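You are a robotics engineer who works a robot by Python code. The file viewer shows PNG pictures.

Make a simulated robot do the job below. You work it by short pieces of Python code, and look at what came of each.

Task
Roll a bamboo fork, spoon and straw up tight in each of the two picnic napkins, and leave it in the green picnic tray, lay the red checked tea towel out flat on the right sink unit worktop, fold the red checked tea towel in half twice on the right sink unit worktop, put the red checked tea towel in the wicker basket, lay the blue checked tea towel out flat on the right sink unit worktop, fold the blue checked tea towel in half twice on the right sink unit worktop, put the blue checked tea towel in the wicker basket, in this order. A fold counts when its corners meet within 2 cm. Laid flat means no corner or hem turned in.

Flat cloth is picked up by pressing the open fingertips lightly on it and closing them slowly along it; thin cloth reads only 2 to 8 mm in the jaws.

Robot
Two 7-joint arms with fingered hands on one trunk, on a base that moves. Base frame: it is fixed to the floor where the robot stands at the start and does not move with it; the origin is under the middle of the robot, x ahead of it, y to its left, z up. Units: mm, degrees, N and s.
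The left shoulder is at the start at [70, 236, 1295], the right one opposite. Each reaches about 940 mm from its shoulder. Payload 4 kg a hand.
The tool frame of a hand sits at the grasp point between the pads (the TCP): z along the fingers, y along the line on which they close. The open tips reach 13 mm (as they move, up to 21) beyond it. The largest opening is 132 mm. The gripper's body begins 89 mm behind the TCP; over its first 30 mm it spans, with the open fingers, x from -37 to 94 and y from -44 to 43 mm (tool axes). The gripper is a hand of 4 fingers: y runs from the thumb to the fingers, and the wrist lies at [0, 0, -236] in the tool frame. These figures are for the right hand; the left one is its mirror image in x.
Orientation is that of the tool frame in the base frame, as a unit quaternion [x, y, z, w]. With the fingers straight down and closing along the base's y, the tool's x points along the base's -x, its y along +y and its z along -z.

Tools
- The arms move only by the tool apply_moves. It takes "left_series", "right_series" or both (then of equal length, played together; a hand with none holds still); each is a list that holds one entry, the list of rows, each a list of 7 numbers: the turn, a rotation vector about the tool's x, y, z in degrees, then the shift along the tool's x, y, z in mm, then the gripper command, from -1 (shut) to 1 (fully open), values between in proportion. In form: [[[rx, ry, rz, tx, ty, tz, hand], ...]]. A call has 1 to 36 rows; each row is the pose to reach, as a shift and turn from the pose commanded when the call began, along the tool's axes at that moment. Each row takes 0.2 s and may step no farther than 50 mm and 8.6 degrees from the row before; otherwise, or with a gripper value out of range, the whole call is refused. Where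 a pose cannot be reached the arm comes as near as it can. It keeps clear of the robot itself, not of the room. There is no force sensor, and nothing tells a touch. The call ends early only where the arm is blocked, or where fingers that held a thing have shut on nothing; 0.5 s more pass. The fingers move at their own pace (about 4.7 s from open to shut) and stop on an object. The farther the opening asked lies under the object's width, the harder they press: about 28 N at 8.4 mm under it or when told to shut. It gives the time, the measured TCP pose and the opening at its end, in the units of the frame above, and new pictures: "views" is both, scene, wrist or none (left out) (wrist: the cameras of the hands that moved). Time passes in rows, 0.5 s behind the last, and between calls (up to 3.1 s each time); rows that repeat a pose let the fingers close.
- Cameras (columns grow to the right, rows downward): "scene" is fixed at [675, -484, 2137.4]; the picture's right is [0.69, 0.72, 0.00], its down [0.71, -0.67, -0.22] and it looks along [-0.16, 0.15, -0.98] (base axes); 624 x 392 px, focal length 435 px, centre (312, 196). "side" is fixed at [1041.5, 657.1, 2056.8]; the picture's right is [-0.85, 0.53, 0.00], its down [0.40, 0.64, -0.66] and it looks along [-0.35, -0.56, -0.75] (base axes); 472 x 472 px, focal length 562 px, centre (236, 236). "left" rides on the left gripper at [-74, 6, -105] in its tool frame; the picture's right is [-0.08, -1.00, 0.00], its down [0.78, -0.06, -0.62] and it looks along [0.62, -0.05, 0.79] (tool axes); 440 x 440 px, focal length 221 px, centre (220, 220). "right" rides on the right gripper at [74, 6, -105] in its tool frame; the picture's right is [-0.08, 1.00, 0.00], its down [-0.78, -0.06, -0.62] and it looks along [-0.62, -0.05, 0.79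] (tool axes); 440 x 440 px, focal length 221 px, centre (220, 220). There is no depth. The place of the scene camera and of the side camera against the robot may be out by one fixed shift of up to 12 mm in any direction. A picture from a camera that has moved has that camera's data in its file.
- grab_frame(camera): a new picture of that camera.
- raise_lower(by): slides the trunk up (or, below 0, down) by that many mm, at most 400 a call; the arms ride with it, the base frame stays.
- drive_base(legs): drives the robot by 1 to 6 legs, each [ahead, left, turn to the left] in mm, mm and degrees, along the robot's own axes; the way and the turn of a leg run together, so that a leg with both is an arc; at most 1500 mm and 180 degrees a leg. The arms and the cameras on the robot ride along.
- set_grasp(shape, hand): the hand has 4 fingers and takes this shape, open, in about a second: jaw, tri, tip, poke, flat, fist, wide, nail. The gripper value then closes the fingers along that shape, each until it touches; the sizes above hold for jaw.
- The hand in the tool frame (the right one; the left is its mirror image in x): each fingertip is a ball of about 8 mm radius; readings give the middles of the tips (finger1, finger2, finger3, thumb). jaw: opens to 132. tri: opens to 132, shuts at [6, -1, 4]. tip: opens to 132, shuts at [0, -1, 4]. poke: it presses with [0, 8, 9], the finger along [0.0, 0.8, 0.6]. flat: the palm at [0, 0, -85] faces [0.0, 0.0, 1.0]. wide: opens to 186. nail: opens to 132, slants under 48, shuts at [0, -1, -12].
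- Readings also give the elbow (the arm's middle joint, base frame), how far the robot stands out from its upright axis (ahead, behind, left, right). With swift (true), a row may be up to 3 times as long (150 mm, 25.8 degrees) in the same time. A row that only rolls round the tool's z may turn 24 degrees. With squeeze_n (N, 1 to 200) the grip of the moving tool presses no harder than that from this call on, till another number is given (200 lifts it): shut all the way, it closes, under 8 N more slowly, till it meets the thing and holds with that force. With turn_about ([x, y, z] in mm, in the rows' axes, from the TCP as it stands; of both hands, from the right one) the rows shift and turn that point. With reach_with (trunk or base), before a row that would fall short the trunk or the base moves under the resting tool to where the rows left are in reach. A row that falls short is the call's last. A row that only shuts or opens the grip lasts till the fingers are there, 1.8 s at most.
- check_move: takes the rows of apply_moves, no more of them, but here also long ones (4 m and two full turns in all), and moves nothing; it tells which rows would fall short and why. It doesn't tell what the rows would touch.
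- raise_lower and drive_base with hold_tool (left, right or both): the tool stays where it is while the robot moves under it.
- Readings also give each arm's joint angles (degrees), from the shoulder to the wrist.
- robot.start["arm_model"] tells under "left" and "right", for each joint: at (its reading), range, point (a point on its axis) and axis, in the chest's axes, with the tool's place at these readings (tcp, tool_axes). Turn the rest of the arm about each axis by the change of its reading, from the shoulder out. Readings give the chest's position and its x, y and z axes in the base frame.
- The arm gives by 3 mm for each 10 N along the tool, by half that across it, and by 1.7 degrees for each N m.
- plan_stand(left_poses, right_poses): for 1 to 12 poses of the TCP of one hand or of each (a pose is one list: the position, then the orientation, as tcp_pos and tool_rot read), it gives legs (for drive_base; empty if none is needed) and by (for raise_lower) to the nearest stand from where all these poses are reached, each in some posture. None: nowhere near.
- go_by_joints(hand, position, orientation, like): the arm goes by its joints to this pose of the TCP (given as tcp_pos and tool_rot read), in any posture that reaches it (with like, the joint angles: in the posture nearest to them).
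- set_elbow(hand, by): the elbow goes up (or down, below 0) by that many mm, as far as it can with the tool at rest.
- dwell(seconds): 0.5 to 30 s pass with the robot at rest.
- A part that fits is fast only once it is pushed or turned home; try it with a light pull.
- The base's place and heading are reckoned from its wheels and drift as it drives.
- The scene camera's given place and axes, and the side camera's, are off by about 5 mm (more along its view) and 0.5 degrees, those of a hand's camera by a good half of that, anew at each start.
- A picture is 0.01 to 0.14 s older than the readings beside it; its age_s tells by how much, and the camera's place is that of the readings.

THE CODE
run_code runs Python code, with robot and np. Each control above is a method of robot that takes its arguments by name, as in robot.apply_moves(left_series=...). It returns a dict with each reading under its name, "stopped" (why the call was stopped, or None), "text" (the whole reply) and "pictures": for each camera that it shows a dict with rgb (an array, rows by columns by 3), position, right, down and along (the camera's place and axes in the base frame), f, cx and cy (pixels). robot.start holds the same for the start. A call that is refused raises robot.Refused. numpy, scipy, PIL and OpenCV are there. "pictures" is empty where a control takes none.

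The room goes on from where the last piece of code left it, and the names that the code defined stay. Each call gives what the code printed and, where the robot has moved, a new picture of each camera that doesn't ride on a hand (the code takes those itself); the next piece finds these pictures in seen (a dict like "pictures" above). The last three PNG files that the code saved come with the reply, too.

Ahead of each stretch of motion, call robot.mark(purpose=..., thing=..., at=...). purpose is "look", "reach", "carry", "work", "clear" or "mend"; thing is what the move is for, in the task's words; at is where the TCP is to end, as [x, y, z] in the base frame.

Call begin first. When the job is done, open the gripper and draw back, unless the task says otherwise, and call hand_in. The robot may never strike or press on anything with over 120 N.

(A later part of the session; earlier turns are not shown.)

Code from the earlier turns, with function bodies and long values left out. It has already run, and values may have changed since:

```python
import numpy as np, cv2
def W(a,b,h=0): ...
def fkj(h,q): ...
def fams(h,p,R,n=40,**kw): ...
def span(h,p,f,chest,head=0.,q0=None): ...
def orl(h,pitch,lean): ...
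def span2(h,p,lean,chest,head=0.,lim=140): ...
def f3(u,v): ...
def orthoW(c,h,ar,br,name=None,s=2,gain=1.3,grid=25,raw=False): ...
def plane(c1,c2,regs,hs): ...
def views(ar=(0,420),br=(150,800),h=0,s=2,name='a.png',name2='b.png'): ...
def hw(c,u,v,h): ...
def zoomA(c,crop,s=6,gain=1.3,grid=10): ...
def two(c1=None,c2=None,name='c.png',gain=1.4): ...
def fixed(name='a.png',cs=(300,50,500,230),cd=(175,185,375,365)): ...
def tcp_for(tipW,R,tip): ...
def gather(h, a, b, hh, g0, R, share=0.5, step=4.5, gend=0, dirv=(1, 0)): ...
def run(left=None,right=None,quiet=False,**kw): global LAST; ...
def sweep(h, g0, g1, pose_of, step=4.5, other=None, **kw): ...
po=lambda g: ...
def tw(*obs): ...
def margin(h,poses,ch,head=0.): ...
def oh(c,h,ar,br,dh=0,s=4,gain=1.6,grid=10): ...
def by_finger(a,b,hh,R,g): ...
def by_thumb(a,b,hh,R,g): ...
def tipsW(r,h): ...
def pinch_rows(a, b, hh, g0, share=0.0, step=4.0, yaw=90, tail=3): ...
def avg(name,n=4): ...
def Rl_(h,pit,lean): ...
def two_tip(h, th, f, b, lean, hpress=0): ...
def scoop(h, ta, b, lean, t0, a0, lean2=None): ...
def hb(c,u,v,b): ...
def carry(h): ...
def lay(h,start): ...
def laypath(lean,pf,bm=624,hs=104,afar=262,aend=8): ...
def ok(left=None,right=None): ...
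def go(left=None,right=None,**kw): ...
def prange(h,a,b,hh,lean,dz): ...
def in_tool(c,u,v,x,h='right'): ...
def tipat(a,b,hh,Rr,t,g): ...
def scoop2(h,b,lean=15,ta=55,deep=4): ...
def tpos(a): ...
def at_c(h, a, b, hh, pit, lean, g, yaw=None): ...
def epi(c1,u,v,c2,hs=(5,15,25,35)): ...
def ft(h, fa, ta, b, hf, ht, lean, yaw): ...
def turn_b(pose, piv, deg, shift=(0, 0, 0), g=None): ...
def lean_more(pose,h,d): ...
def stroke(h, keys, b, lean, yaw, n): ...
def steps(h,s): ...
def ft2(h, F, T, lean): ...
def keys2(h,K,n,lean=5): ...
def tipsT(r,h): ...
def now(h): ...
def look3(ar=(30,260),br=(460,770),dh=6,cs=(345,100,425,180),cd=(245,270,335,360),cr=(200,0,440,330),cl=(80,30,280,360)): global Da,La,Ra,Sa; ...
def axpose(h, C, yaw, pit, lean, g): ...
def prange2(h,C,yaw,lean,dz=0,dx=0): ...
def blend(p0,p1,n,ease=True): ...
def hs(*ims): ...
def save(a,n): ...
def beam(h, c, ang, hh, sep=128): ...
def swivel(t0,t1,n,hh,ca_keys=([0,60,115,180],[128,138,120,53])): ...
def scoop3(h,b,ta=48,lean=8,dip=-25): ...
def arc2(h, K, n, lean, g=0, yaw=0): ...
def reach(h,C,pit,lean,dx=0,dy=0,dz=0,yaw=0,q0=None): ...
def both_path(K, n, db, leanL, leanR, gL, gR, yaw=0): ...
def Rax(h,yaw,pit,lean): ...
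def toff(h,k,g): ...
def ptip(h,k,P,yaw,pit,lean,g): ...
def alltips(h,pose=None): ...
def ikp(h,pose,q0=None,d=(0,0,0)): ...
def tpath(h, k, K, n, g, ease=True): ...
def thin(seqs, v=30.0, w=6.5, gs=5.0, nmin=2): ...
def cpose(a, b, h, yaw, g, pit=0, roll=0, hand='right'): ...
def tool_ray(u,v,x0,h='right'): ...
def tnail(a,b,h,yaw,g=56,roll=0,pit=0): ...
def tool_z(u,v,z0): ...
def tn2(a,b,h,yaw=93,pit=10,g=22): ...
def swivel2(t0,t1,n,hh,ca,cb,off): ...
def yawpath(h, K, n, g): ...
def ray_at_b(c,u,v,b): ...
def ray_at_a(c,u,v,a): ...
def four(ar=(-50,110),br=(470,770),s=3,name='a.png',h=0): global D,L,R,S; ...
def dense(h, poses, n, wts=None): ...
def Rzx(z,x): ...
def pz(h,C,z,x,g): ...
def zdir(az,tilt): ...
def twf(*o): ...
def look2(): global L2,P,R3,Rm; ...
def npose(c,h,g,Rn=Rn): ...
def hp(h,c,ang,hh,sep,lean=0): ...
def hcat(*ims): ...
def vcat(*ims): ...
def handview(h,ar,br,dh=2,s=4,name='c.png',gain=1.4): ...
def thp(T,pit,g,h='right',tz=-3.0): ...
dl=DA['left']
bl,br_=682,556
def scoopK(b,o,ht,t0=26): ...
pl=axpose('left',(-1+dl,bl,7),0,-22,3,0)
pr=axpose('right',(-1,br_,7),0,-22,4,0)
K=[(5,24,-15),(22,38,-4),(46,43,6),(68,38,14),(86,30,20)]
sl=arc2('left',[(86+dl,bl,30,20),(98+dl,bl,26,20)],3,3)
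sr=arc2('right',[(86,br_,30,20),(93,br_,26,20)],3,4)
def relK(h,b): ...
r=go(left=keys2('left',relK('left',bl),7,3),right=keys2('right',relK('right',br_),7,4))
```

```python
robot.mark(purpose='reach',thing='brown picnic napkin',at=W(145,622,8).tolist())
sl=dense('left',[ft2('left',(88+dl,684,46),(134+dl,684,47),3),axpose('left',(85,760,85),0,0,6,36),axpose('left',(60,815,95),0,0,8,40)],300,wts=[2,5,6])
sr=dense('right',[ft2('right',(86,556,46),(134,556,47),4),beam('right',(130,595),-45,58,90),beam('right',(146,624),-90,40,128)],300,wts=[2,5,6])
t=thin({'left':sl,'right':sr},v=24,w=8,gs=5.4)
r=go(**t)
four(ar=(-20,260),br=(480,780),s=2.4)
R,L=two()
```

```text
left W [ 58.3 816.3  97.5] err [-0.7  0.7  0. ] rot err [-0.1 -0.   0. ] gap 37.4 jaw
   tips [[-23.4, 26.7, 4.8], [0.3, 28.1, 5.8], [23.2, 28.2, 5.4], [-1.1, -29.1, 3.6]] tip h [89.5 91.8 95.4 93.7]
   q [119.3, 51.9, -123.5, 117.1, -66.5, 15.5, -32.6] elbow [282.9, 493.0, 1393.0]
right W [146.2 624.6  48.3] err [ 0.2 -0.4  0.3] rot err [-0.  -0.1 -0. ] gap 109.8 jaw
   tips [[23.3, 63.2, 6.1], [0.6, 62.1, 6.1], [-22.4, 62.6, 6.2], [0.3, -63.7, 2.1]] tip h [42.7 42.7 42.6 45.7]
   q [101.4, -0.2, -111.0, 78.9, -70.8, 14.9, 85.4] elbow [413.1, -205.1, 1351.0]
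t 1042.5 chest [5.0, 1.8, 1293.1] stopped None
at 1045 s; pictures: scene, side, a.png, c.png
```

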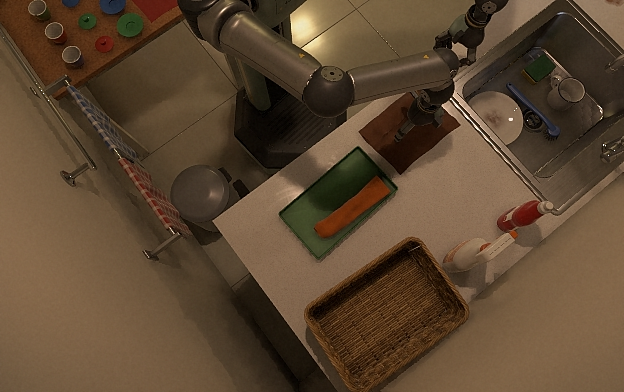

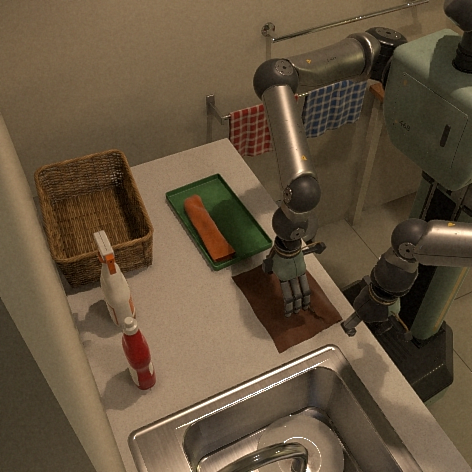

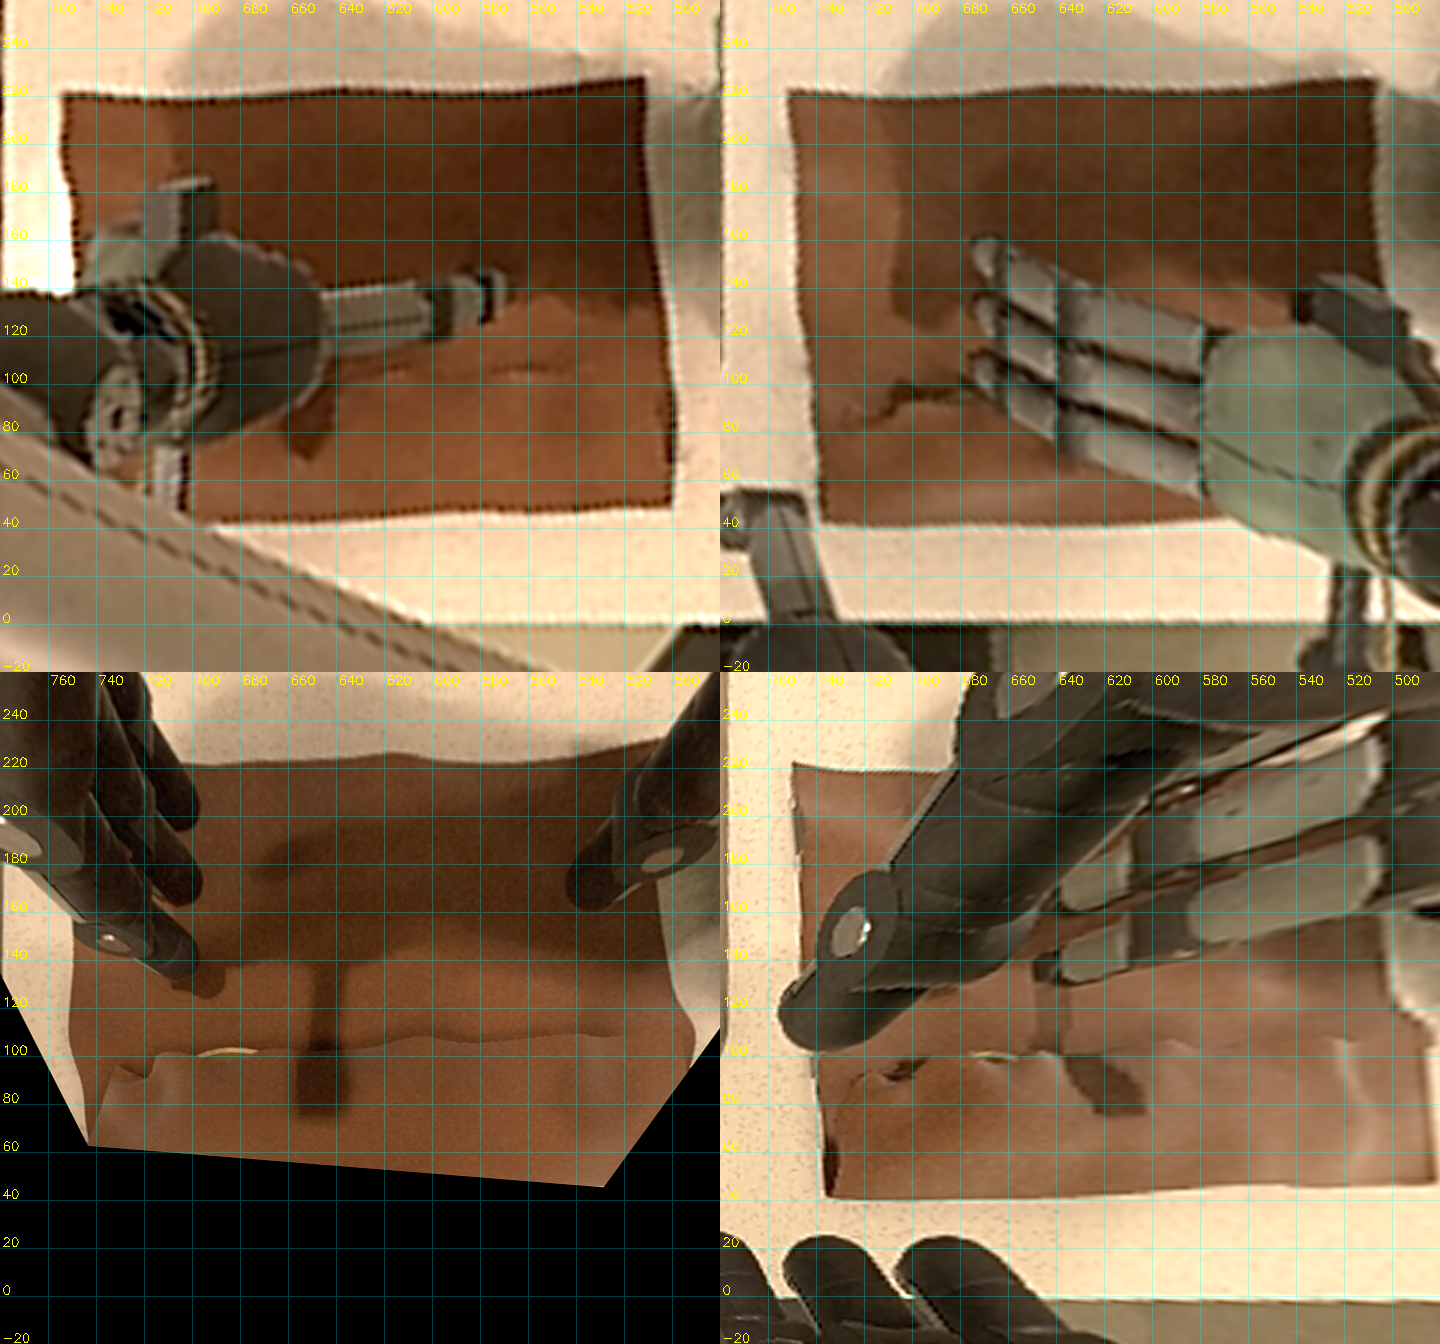

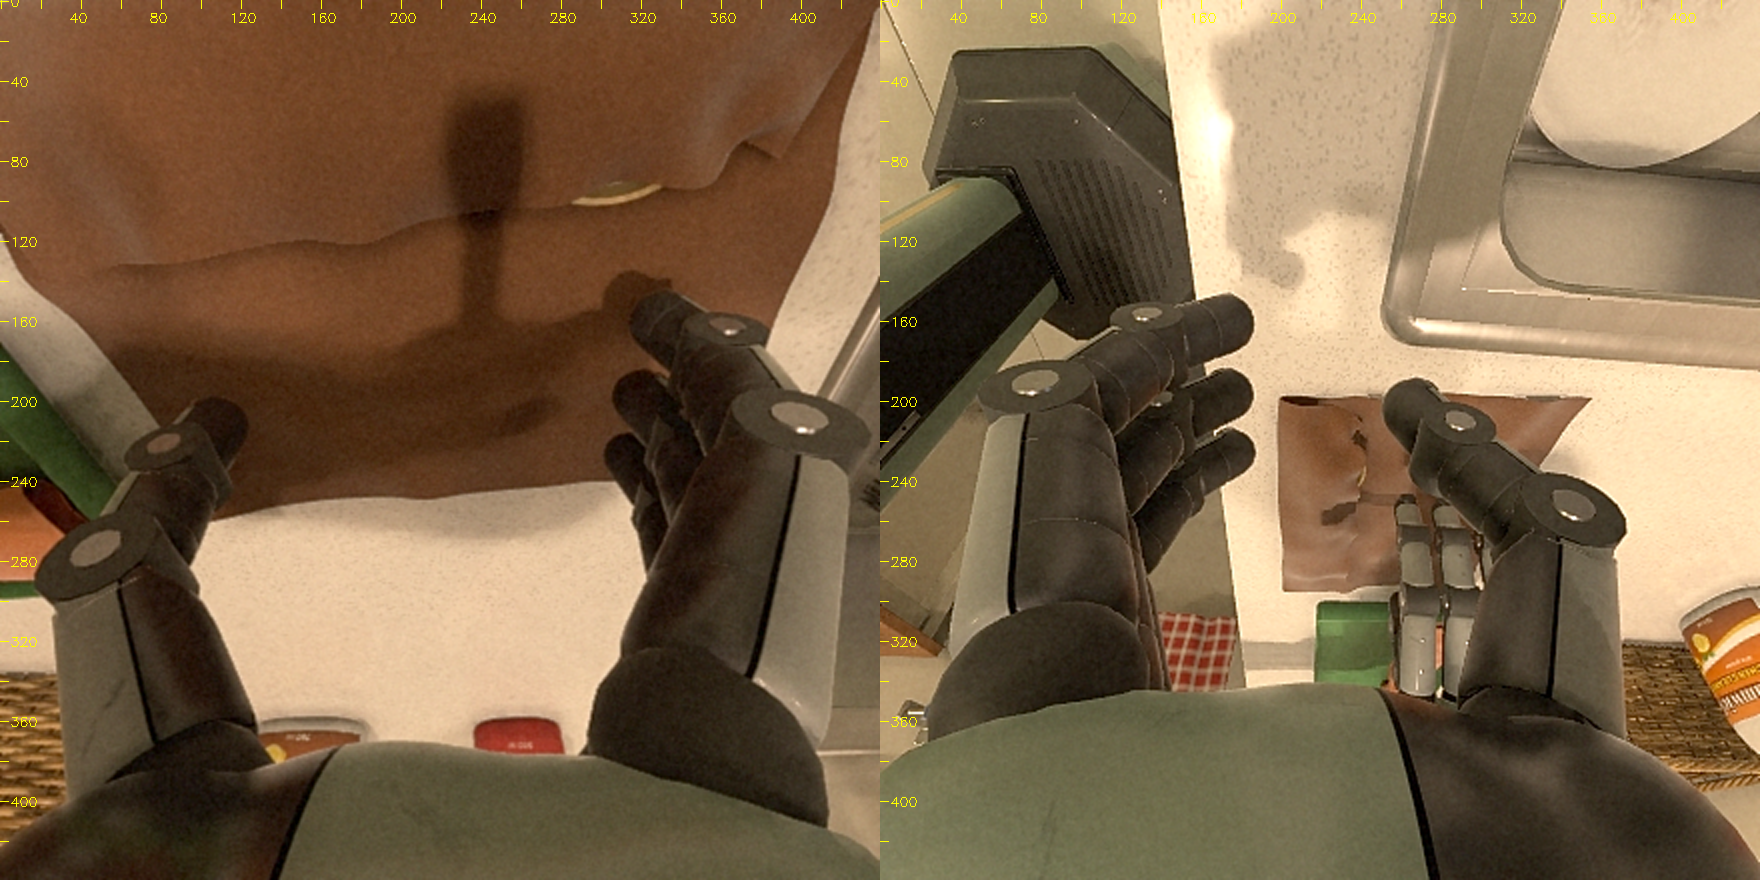

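```python
robot.mark(purpose='work',thing='brown picnic napkin',at=W(85,622,8).tolist())
CA2=([0,55,90,125,180],[135,153,146,135,96]); CB2=([0,30,150,180],[626,630,630,624])
s=[beam('right',(145,626),-90,h) for h in (28,16,9,5.4)]
s+=swivel2(0,0.5,15,5.4,CA2,CB2,10)
r=go(right=s)
print(tipsT(r,'right'))
four(ar=(-20,300),br=(470,790),s=2.2)
```

```text
right W [145.2 640.3  14.5] err [0.1 0.3 1.1] rot err [ 0.  -0.1 -0.2] gap 109.6 jaw
   tips [[23.5, 63.0, 4.8], [0.0, 62.7, 4.9], [-22.8, 64.4, 4.9], [0.3, -64.8, 4.3]] tip h [10.1 10.  10.1  9.7]
   q [105.8, -7.5, -125.7, 77.3, -55.6, 23.3, 2.6] elbow [403.1, -165.0, 1368.2]
t 1049.6 chest [4.8, 1.7, 1292.7] stopped None
[[ 82.2 616.6   6.6]
 [ 82.5 640.1   6.5]
 [ 80.7 662.9   6.6]
 [210.  640.2   6.2]]
at 1051 s; pictures: scene, side, a.png
```

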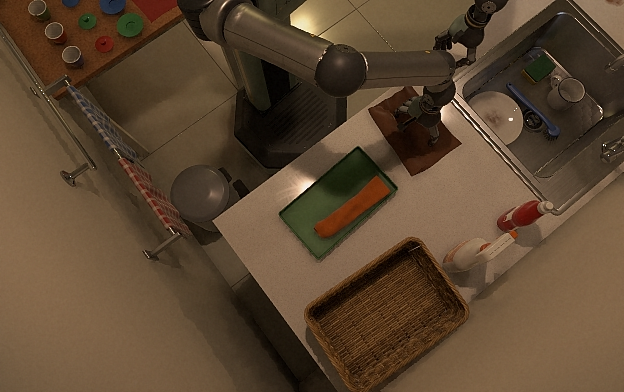

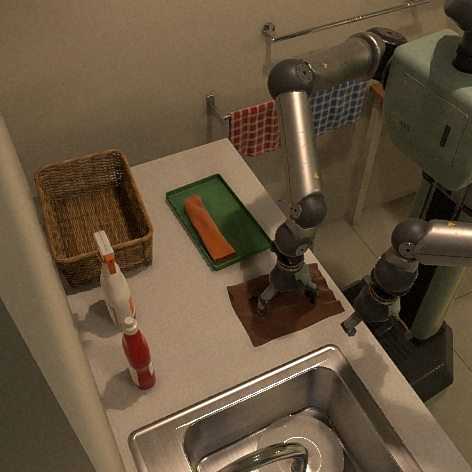

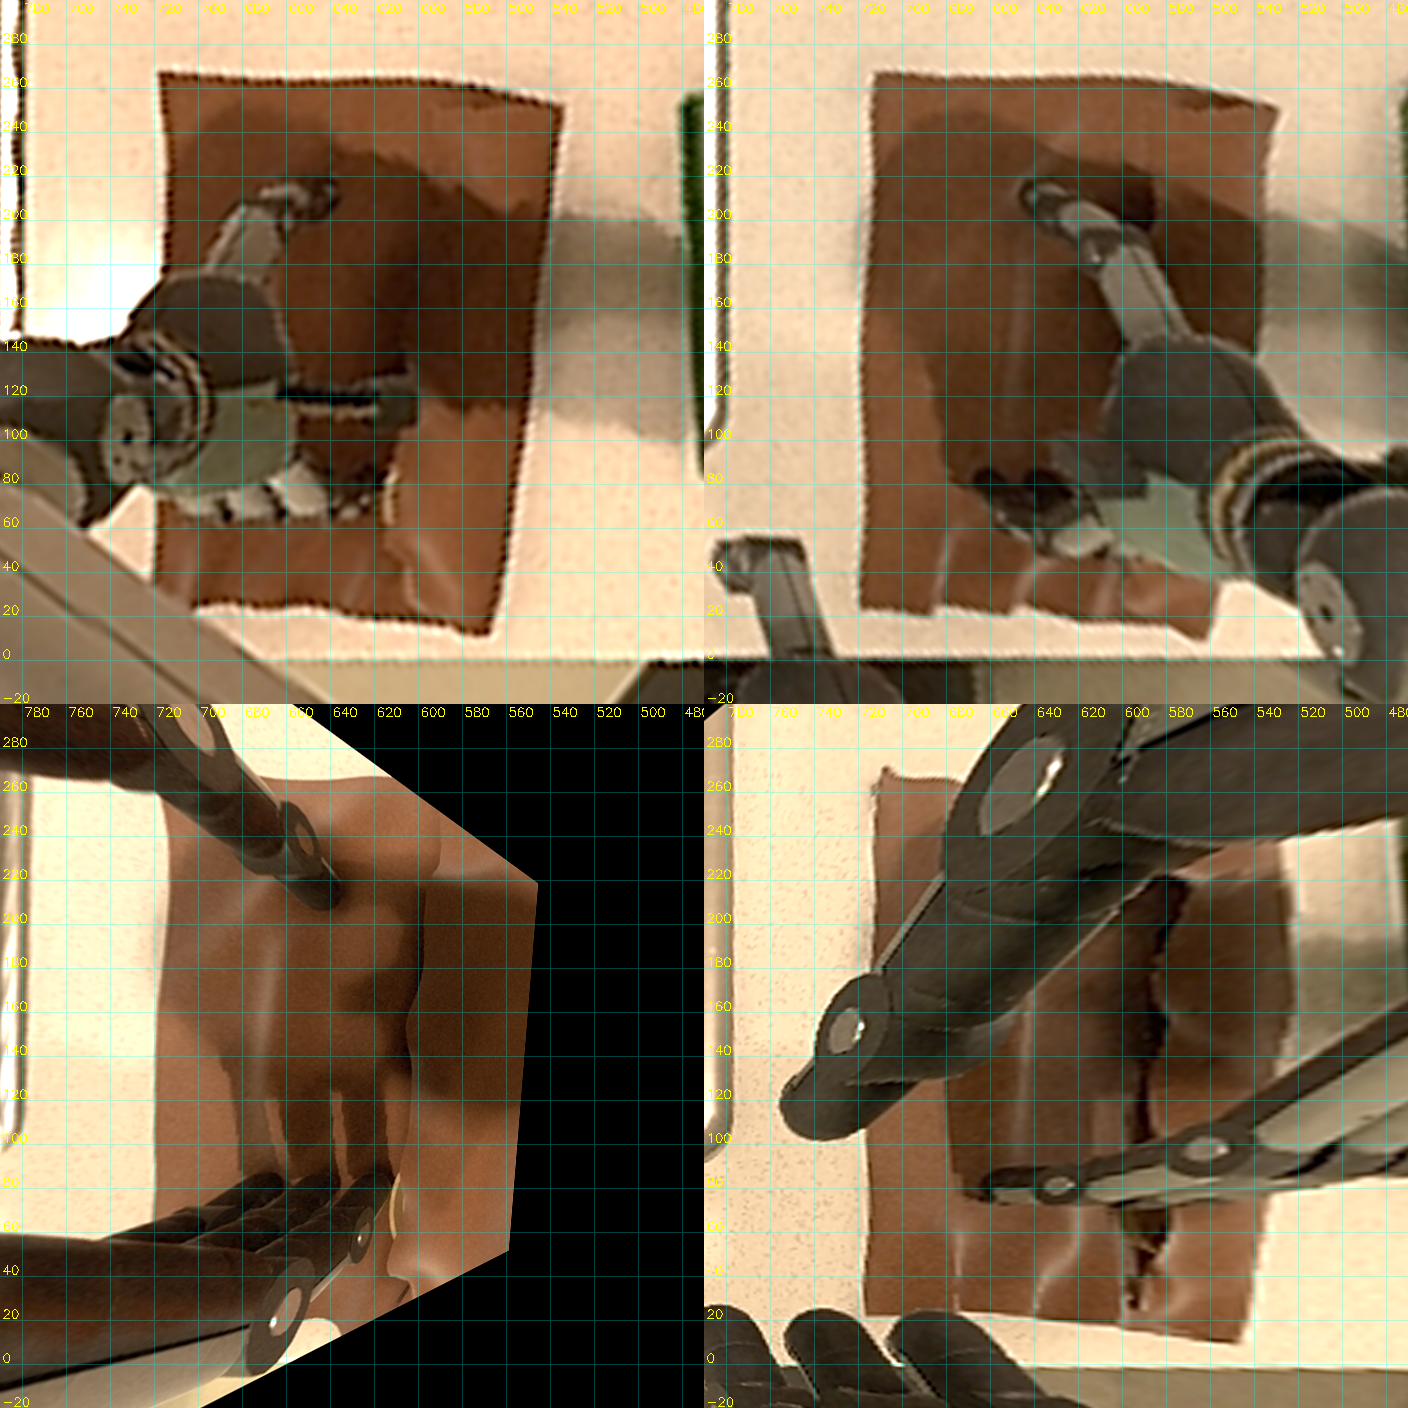

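```python
s=swivel2(0.5,1,17,5.4,CA2,CB2,10)
s+=[beam('right',(85,624),93,5.4)]
r=go(right=s)
print(tipsT(r,'right'))
four(ar=(-30,250),br=(470,790),s=2.3)
```

```text
right W [ 85.  623.3  14.6] err [-0.1  0.2  1.2] rot err [ 0.4  0.  -0. ] gap 109.6 jaw
   tips [[23.5, 63.0, 4.8], [-0.2, 64.3, 4.8], [-23.1, 62.9, 4.7], [-0.7, -63.7, 3.8]] tip h [ 9.8  9.8  9.9 10.8]
   q [111.2, -5.3, -127.2, 94.2, -49.5, 18.2, -78.0] elbow [397.0, -178.1, 1400.0]
t 1058.3 chest [4.7, 1.8, 1293.2] stopped None
[[111.8 561.6   6.3]
 [ 88.2 559.    6.3]
 [ 65.2 559.2   6.4]
 [ 81.  686.8   7.3]]
at 1058 s; pictures: scene, side, a.png
```

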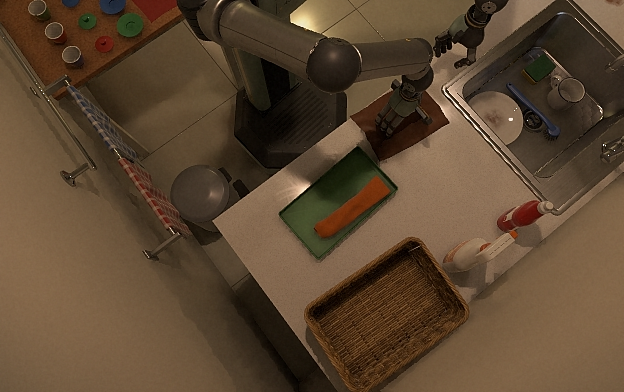

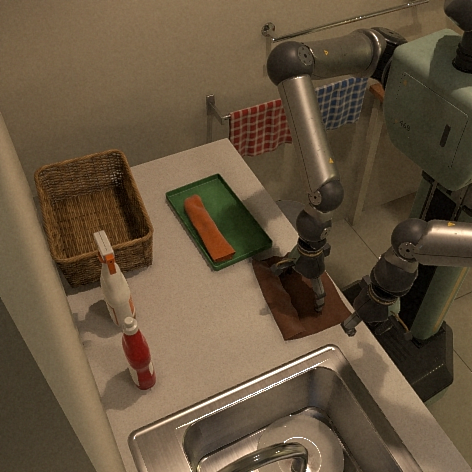

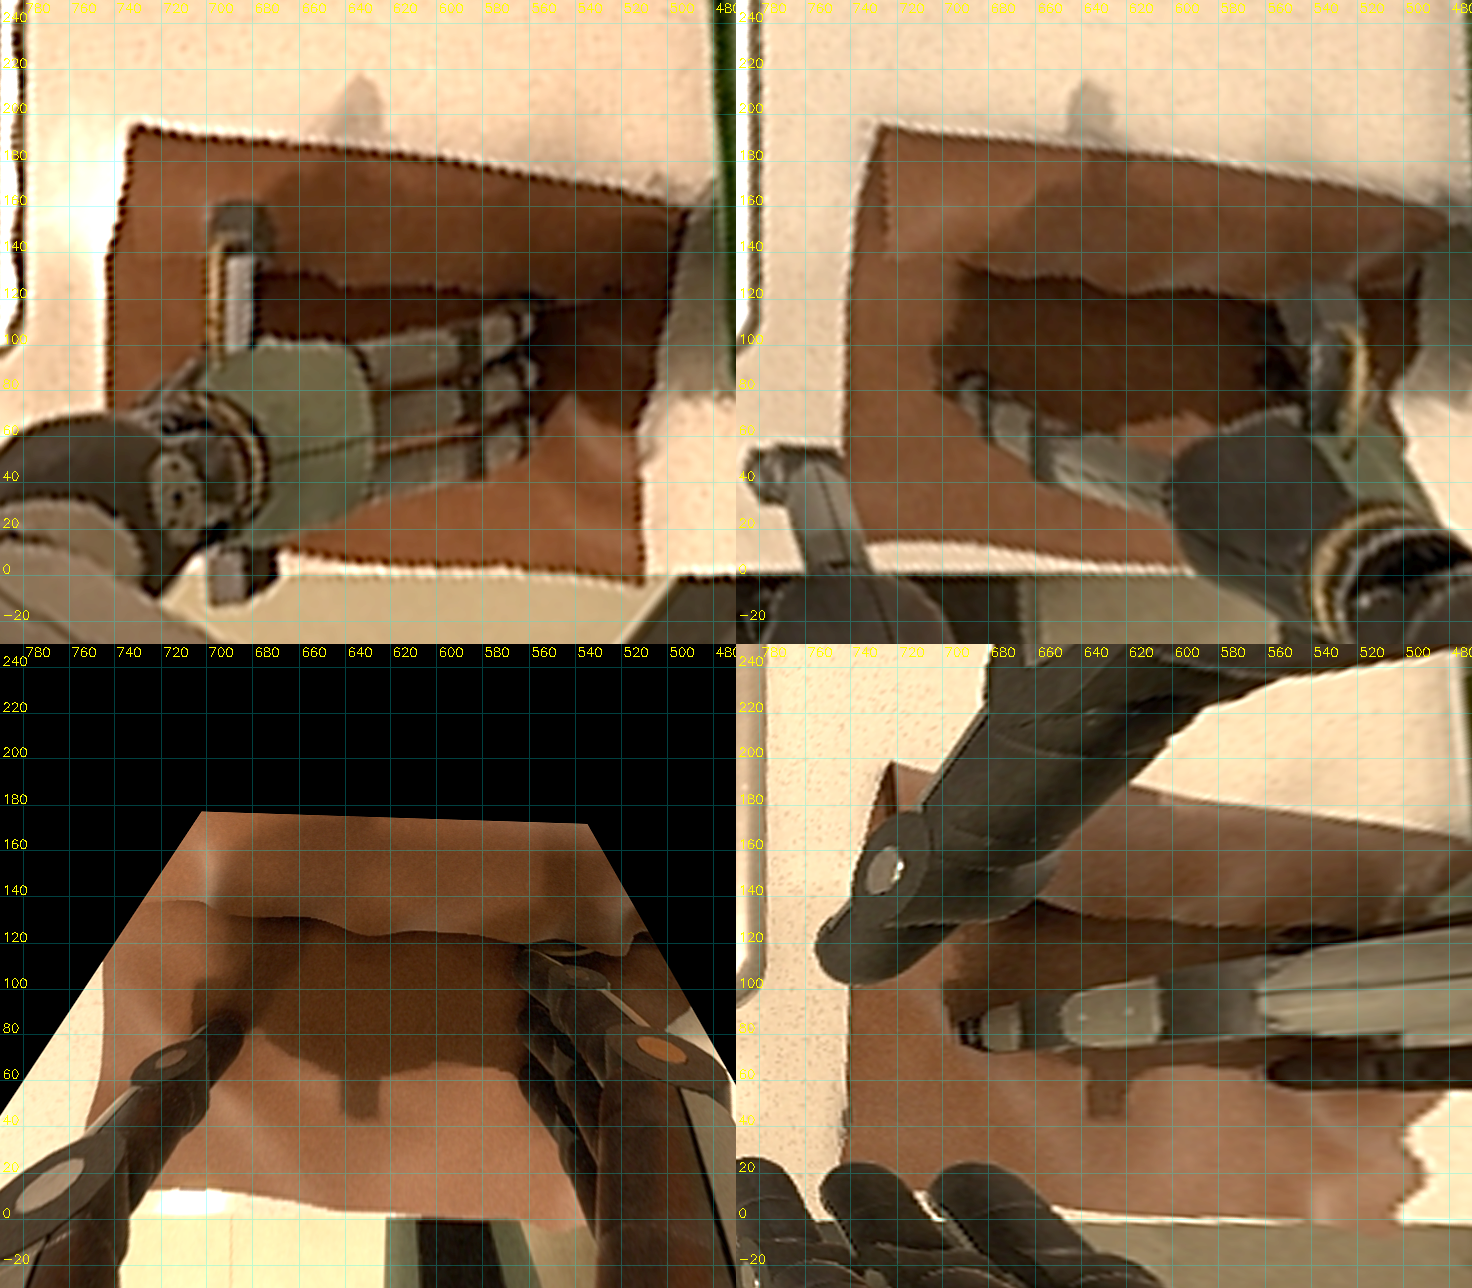

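```python
r=go(right=[beam('right',(85,624),a,5.4) for a in (95.5,98,99.5)]+[beam('right',(85,624),99.5,12),beam('right',(84,624),97,30)])
four(ar=(-30,250),br=(470,790),s=2.3)
R,L=two()
```

```text
right W [ 84.4 622.9  38.4] err [ 0.3 -0.2  0.4] rot err [ 0.1 -0.  -0. ] gap 109.3 jaw
   tips [[23.5, 63.0, 4.8], [-0.2, 64.3, 4.8], [-23.1, 62.9, 4.7], [0.4, -65.1, 3.6]] tip h [34.  34.  34.1 34.4]
   q [114.3, -5.0, -126.1, 95.5, -50.3, 20.6, -81.4] elbow [391.0, -180.0, 1417.9]
t 1059.9 chest [4.9, 1.9, 1293.2] stopped None
at 1060 s; pictures: scene, side, a.png, c.png
```

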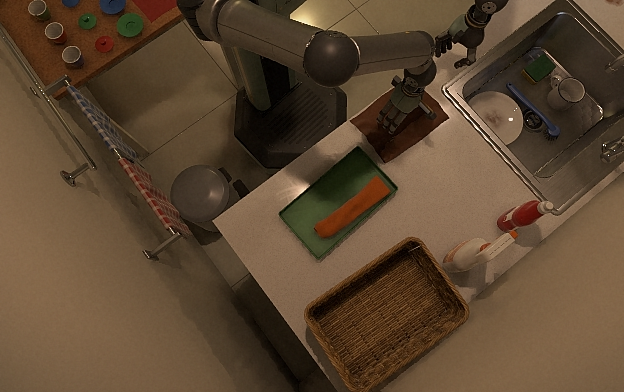

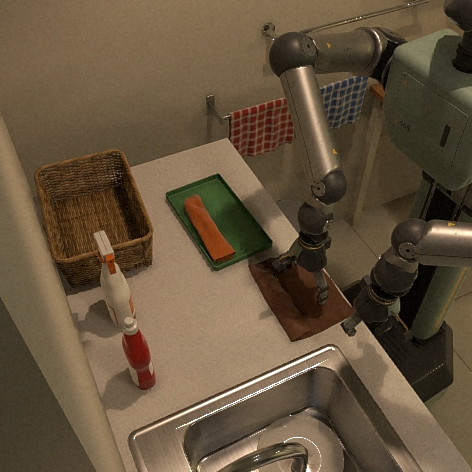

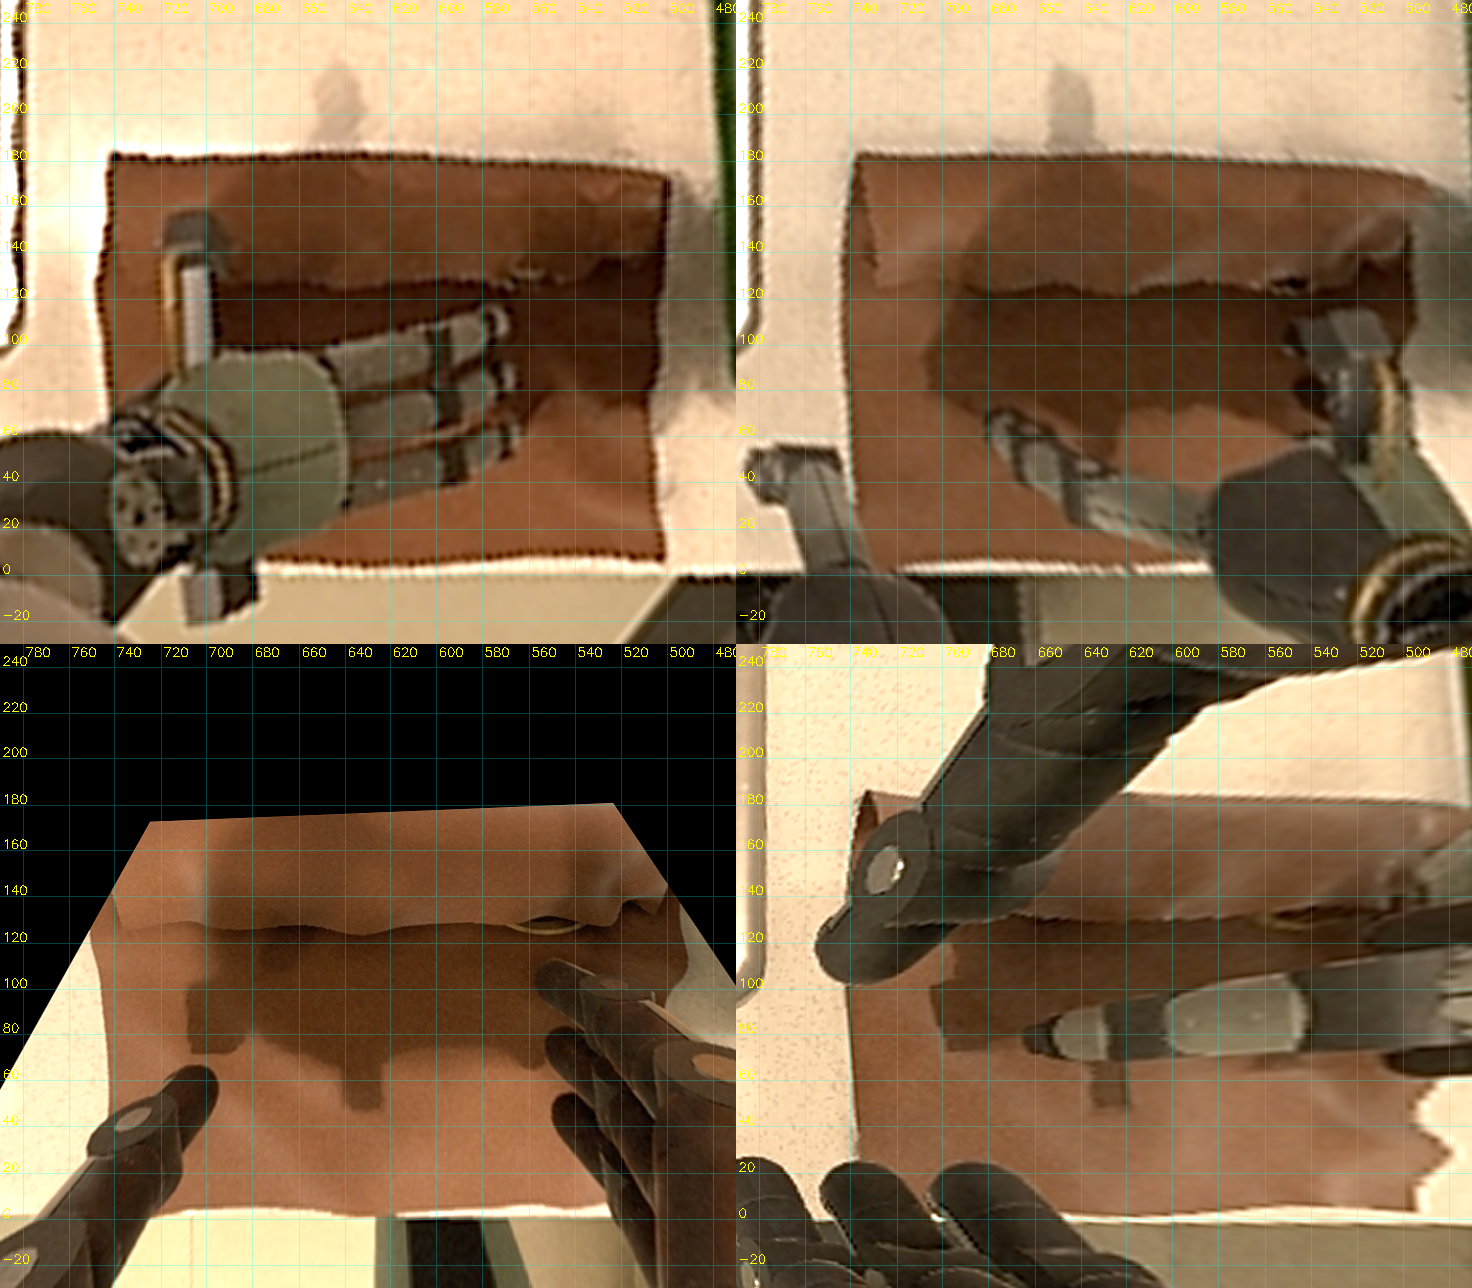

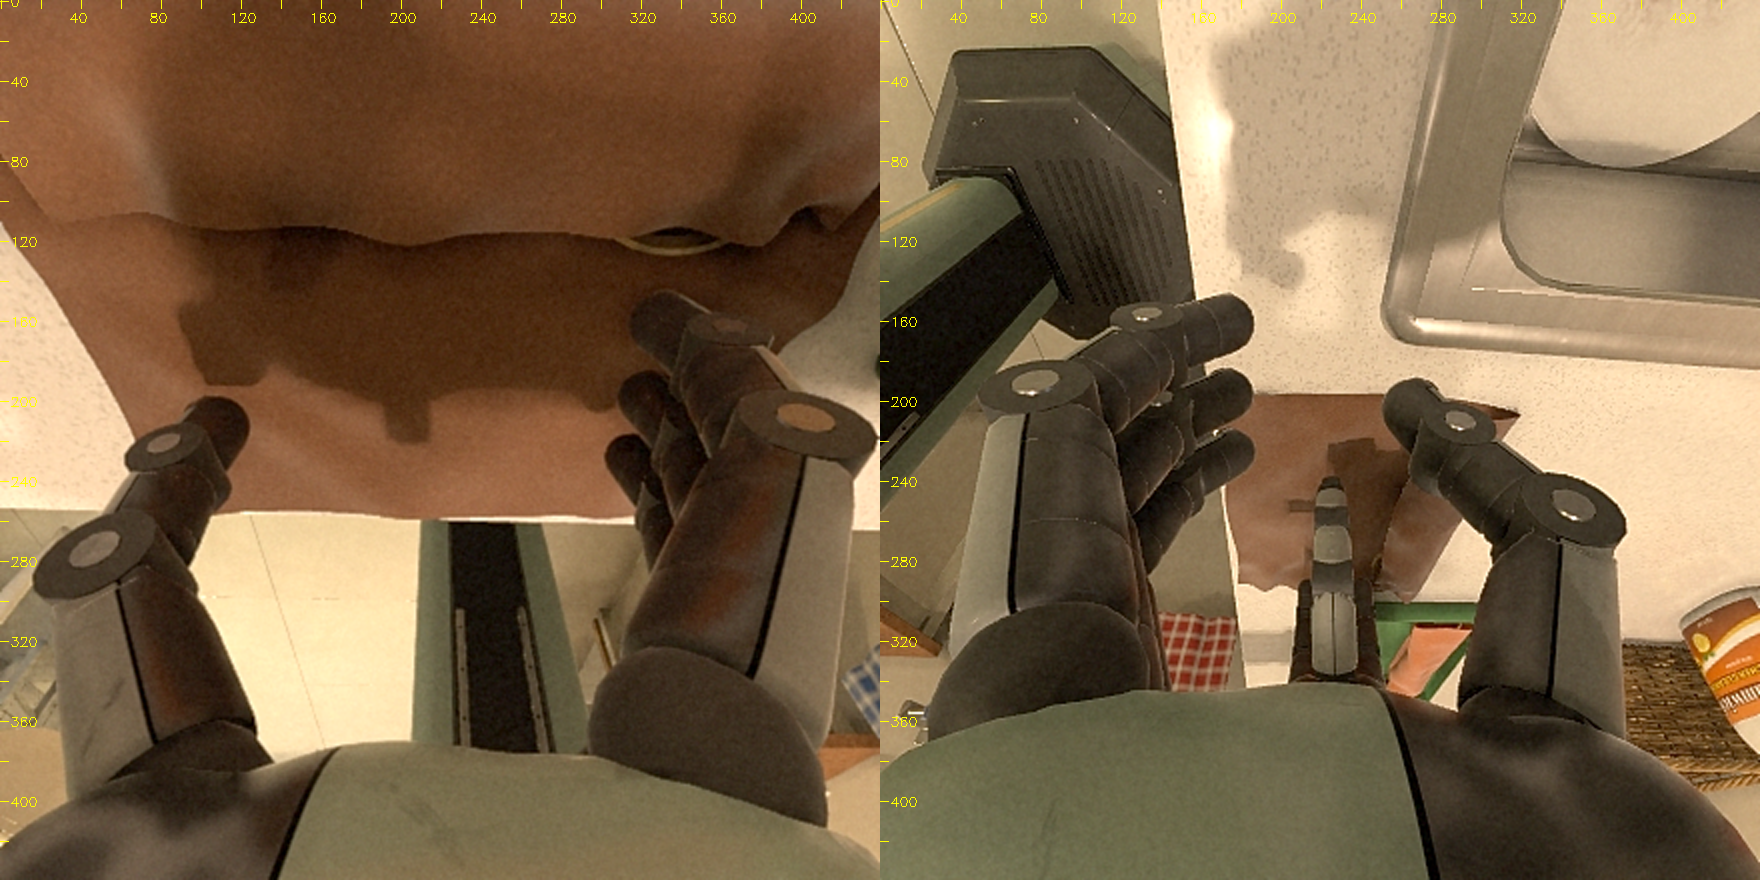

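```python
robot.mark(purpose='reach',thing='brown picnic napkin',at=W(-1,556,7).tolist())
bl,br_=688,556
sl=dense('left',[axpose('left',(52,800,88),0,0,7,38),ft2('left',(-6+dl,715,46),(48+dl,715,56),4),ft2('left',(-22+dl,bl,4),(35+dl,bl,22),3),ft2('left',(-19+dl,bl,-8),(32+dl,bl,10),3),ft2('left',(-13+dl,bl,-9.5),(32+dl,bl,6.6),3)],300,wts=[7,7,4,2,1.5])
sr=dense('right',[beam('right',(62,590),50,52,90),ft2('right',(-8,560,36),(50,560,46),4),ft2('right',(-22,br_,3),(36,br_,21),4),ft2('right',(-19,br_,-8),(33,br_,10),4),ft2('right',(-13,br_,-9.5),(33,br_,6.2),4)],300,wts=[7,7,4,2,1.5])
t=thin({'left':sl,'right':sr},v=18,w=7.5,gs=5)
print(len(t['left']))
r=go(**t,squeeze_n=8)
print(tipsT(r,'left'),tipsT(r,'right'))
R0,L0=avg('right',1),avg('left',1)
if abs(tipsT(r,'right')[3,2]-7.3)<2 and abs(tipsT(r,'left')[3,2]-9)<2.2:
    robot.mark(purpose='work',thing='brown picnic napkin',at=W(-1,556,7).tolist())
    r=go(left=keys2('left',[now('left')]+scoopK(bl,dl,6.6,26),9,3),right=keys2('right',[now('right')]+scoopK(br_,0,6.2,26),9,4))
R,L=two()
```

```text
21
left W [  4.7 688.4   2.4] err [0.  0.2 1.9] rot err [ 0.4  0.2 -0. ] gap 32.8 jaw
   tips [[-23.1, 22.8, 4.9], [0.1, 23.9, 4.6], [22.9, 22.9, 4.6], [0.4, -23.8, 2.5]] tip h [-10.8  -9.7  -8.2   7.8]
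   q [103.5, 30.3, -125.1, 136.4, -59.6, -30.6, 2.7] elbow [379.0, 388.1, 1350.0]
right W [  8.  555.7   6.1] err [0.3 0.  0.3] rot err [ 0.3 -0.3  0.1] gap 35.2 jaw
   tips [[23.1, 24.8, 5.3], [-0.4, 25.8, 5.0], [-23.3, 26.2, 5.2], [-0.2, -25.0, 3.1]] tip h [-8.3 -6.6 -5.2 10.9]
   q [104.3, 3.6, -119.1, 126.3, -65.6, -21.6, 34.5] elbow [410.9, -230.1, 1365.8]
t 1064.6 chest [3.5, 0.9, 1294.1] stopped None
[[-14.9 711.2  -8.8]
 [-16.5 688.1  -7.7]
 [-15.9 665.3  -6.2]
 [ 28.  687.9   9.8]] [[-13.5 533.1 -11.8]
 [-15.  556.5 -10.1]
 [-15.8 579.4  -8.7]
 [ 32.7 556.1   7.4]]
left W [ -4.  688.8   5.2] err [0.2 0.5 1.1] rot err [ 0.2 -0.1  0.2] gap 13.4 jaw
   tips [[-23.0, 11.5, 3.5], [-0.1, 12.7, 3.6], [23.0, 13.2, 4.2], [-0.1, -12.1, 0.8]] tip h [-3.2 -2.7 -2.3  8.7]
   q [103.5, 29.2, -125.4, 139.0, -61.3, -33.9, 6.3] elbow [380.9, 382.9, 1350.0]
right W [ -1.  555.8  10.3] err [0.7 0.1 0.9] rot err [ 0.  -0.2 -0. ] gap 10.1 jaw
   tips [[22.2, 8.4, 4.1], [-0.6, 10.5, 3.3], [-22.7, 11.0, 3.6], [-0.4, -8.0, 0.7]] tip h [ 2.1  3.7  4.8 12.4]
   q [104.7, 1.5, -118.7, 128.3, -67.9, -23.1, 38.9] elbow [410.0, -217.0, 1368.1]
t 1066.9 chest [4.0, 1.1, 1294.0] stopped None
at 1067 s; pictures: scene, side, c.png
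```

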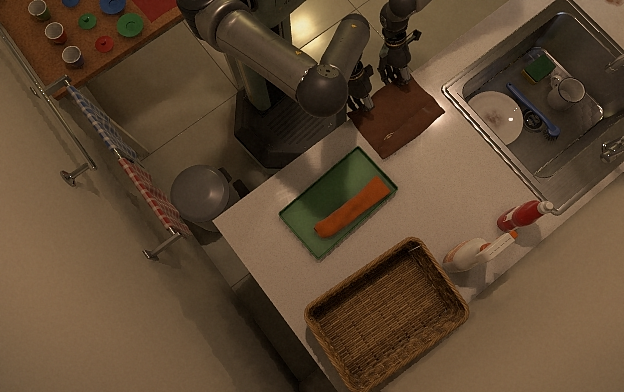

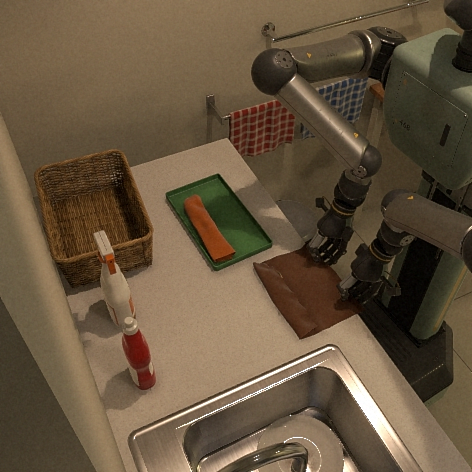

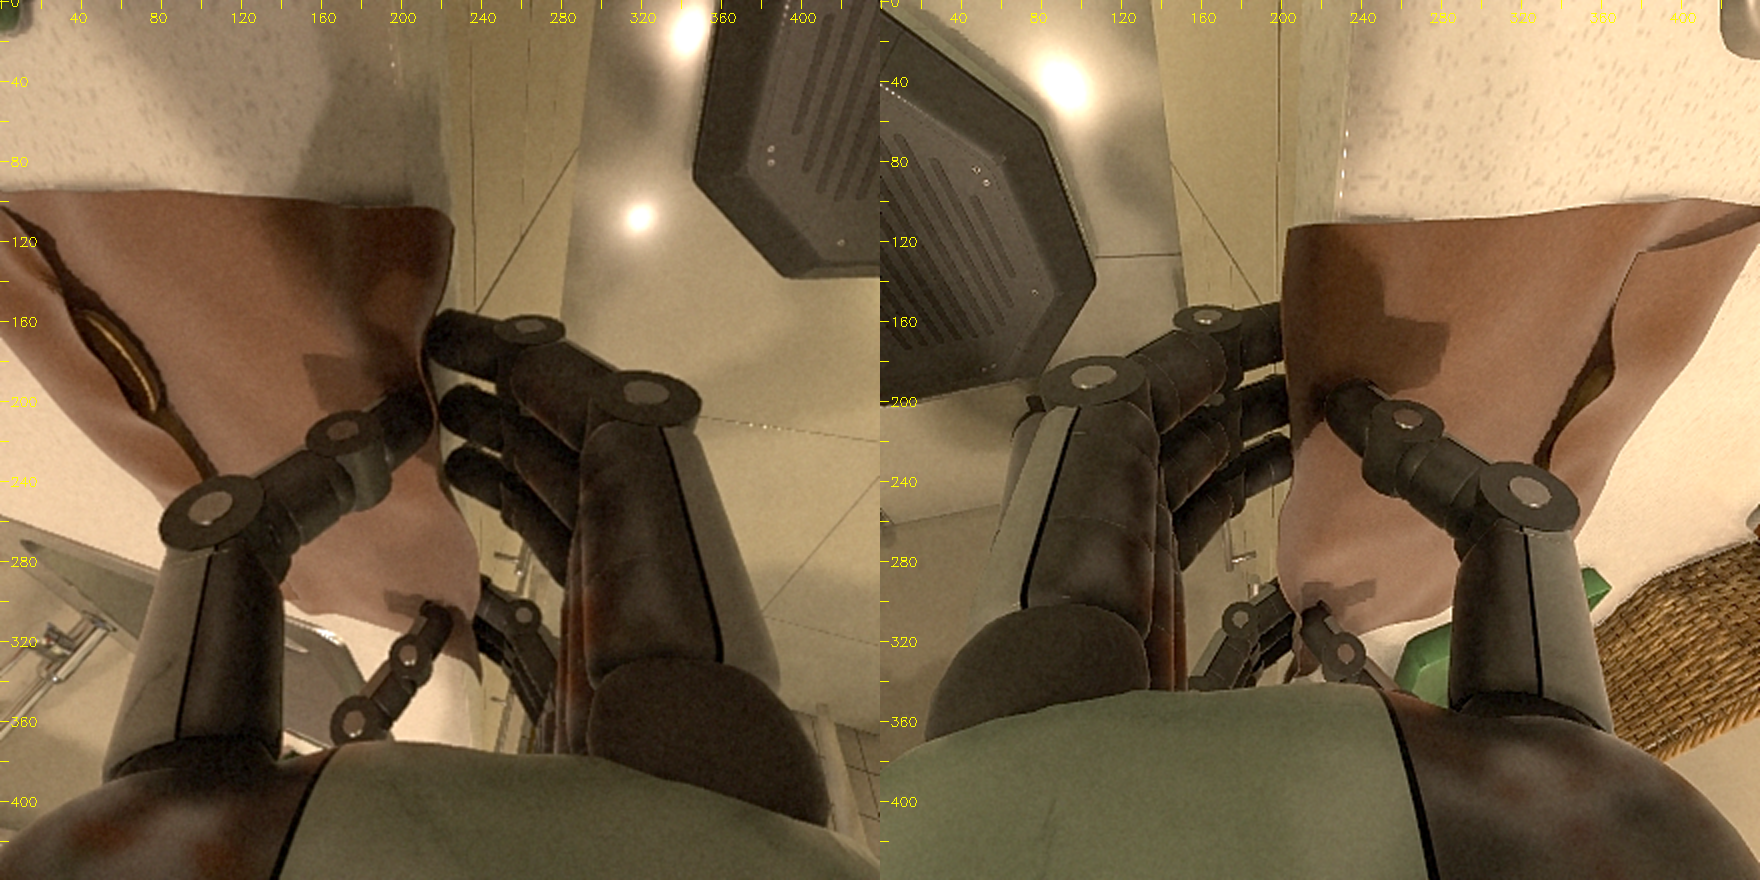

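```python
pl=axpose('left',(-1+dl,bl,7),0,-22,3,0); pr=axpose('right',(-1,br_,7),0,-22,4,0)
K=[(-1,7,-22),(12,36,-14),(50,68,-3)]
sl=[pl,pl]+arc2('left',[(a+dl,bl,h,p) for a,h,p in K],8,3); sr=[pr,pr]+arc2('right',[(a,br_,h,p) for a,h,p in K],8,4)
r=go(left=sl,right=sr,squeeze_n=8)
R,L=two()
four(ar=(-20,240),br=(480,780),s=2.4)
```

```text
left W [ 45.8 689.6  70.1] err [-0.4  1.3 -0.3] rot err [0.2 0.1 0.1] gap 0.0 jaw
   tips [[-23.4, 4.6, 3.2], [0.6, 11.6, 5.8], [22.2, 4.9, 4.5], [-0.5, -5.1, 2.5]] tip h [65.4 63.7 66.5 67.9]
   q [112.8, 31.8, -118.1, 122.6, -63.2, 5.1, -7.8] elbow [361.0, 395.1, 1400.0]
right W [ 49.5 556.   75.6] err [ 0.8  0.3 -0.3] rot err [ 0.1 -0.3 -0. ] gap 2.6 jaw
   tips [[23.2, 4.2, 3.1], [-0.1, 9.4, 6.1], [-22.6, 6.6, 3.8], [0.2, -4.7, 0.7]] tip h [70.5 69.  73.1 75.1]
   q [110.2, 15.2, -111.7, 116.2, -63.7, 6.3, 15.5] elbow [396.1, -298.9, 1400.9]
t 1070.5 chest [4.7, 0.6, 1293.4] stopped None
at 1073 s; pictures: scene, side, c.png, a.png
```

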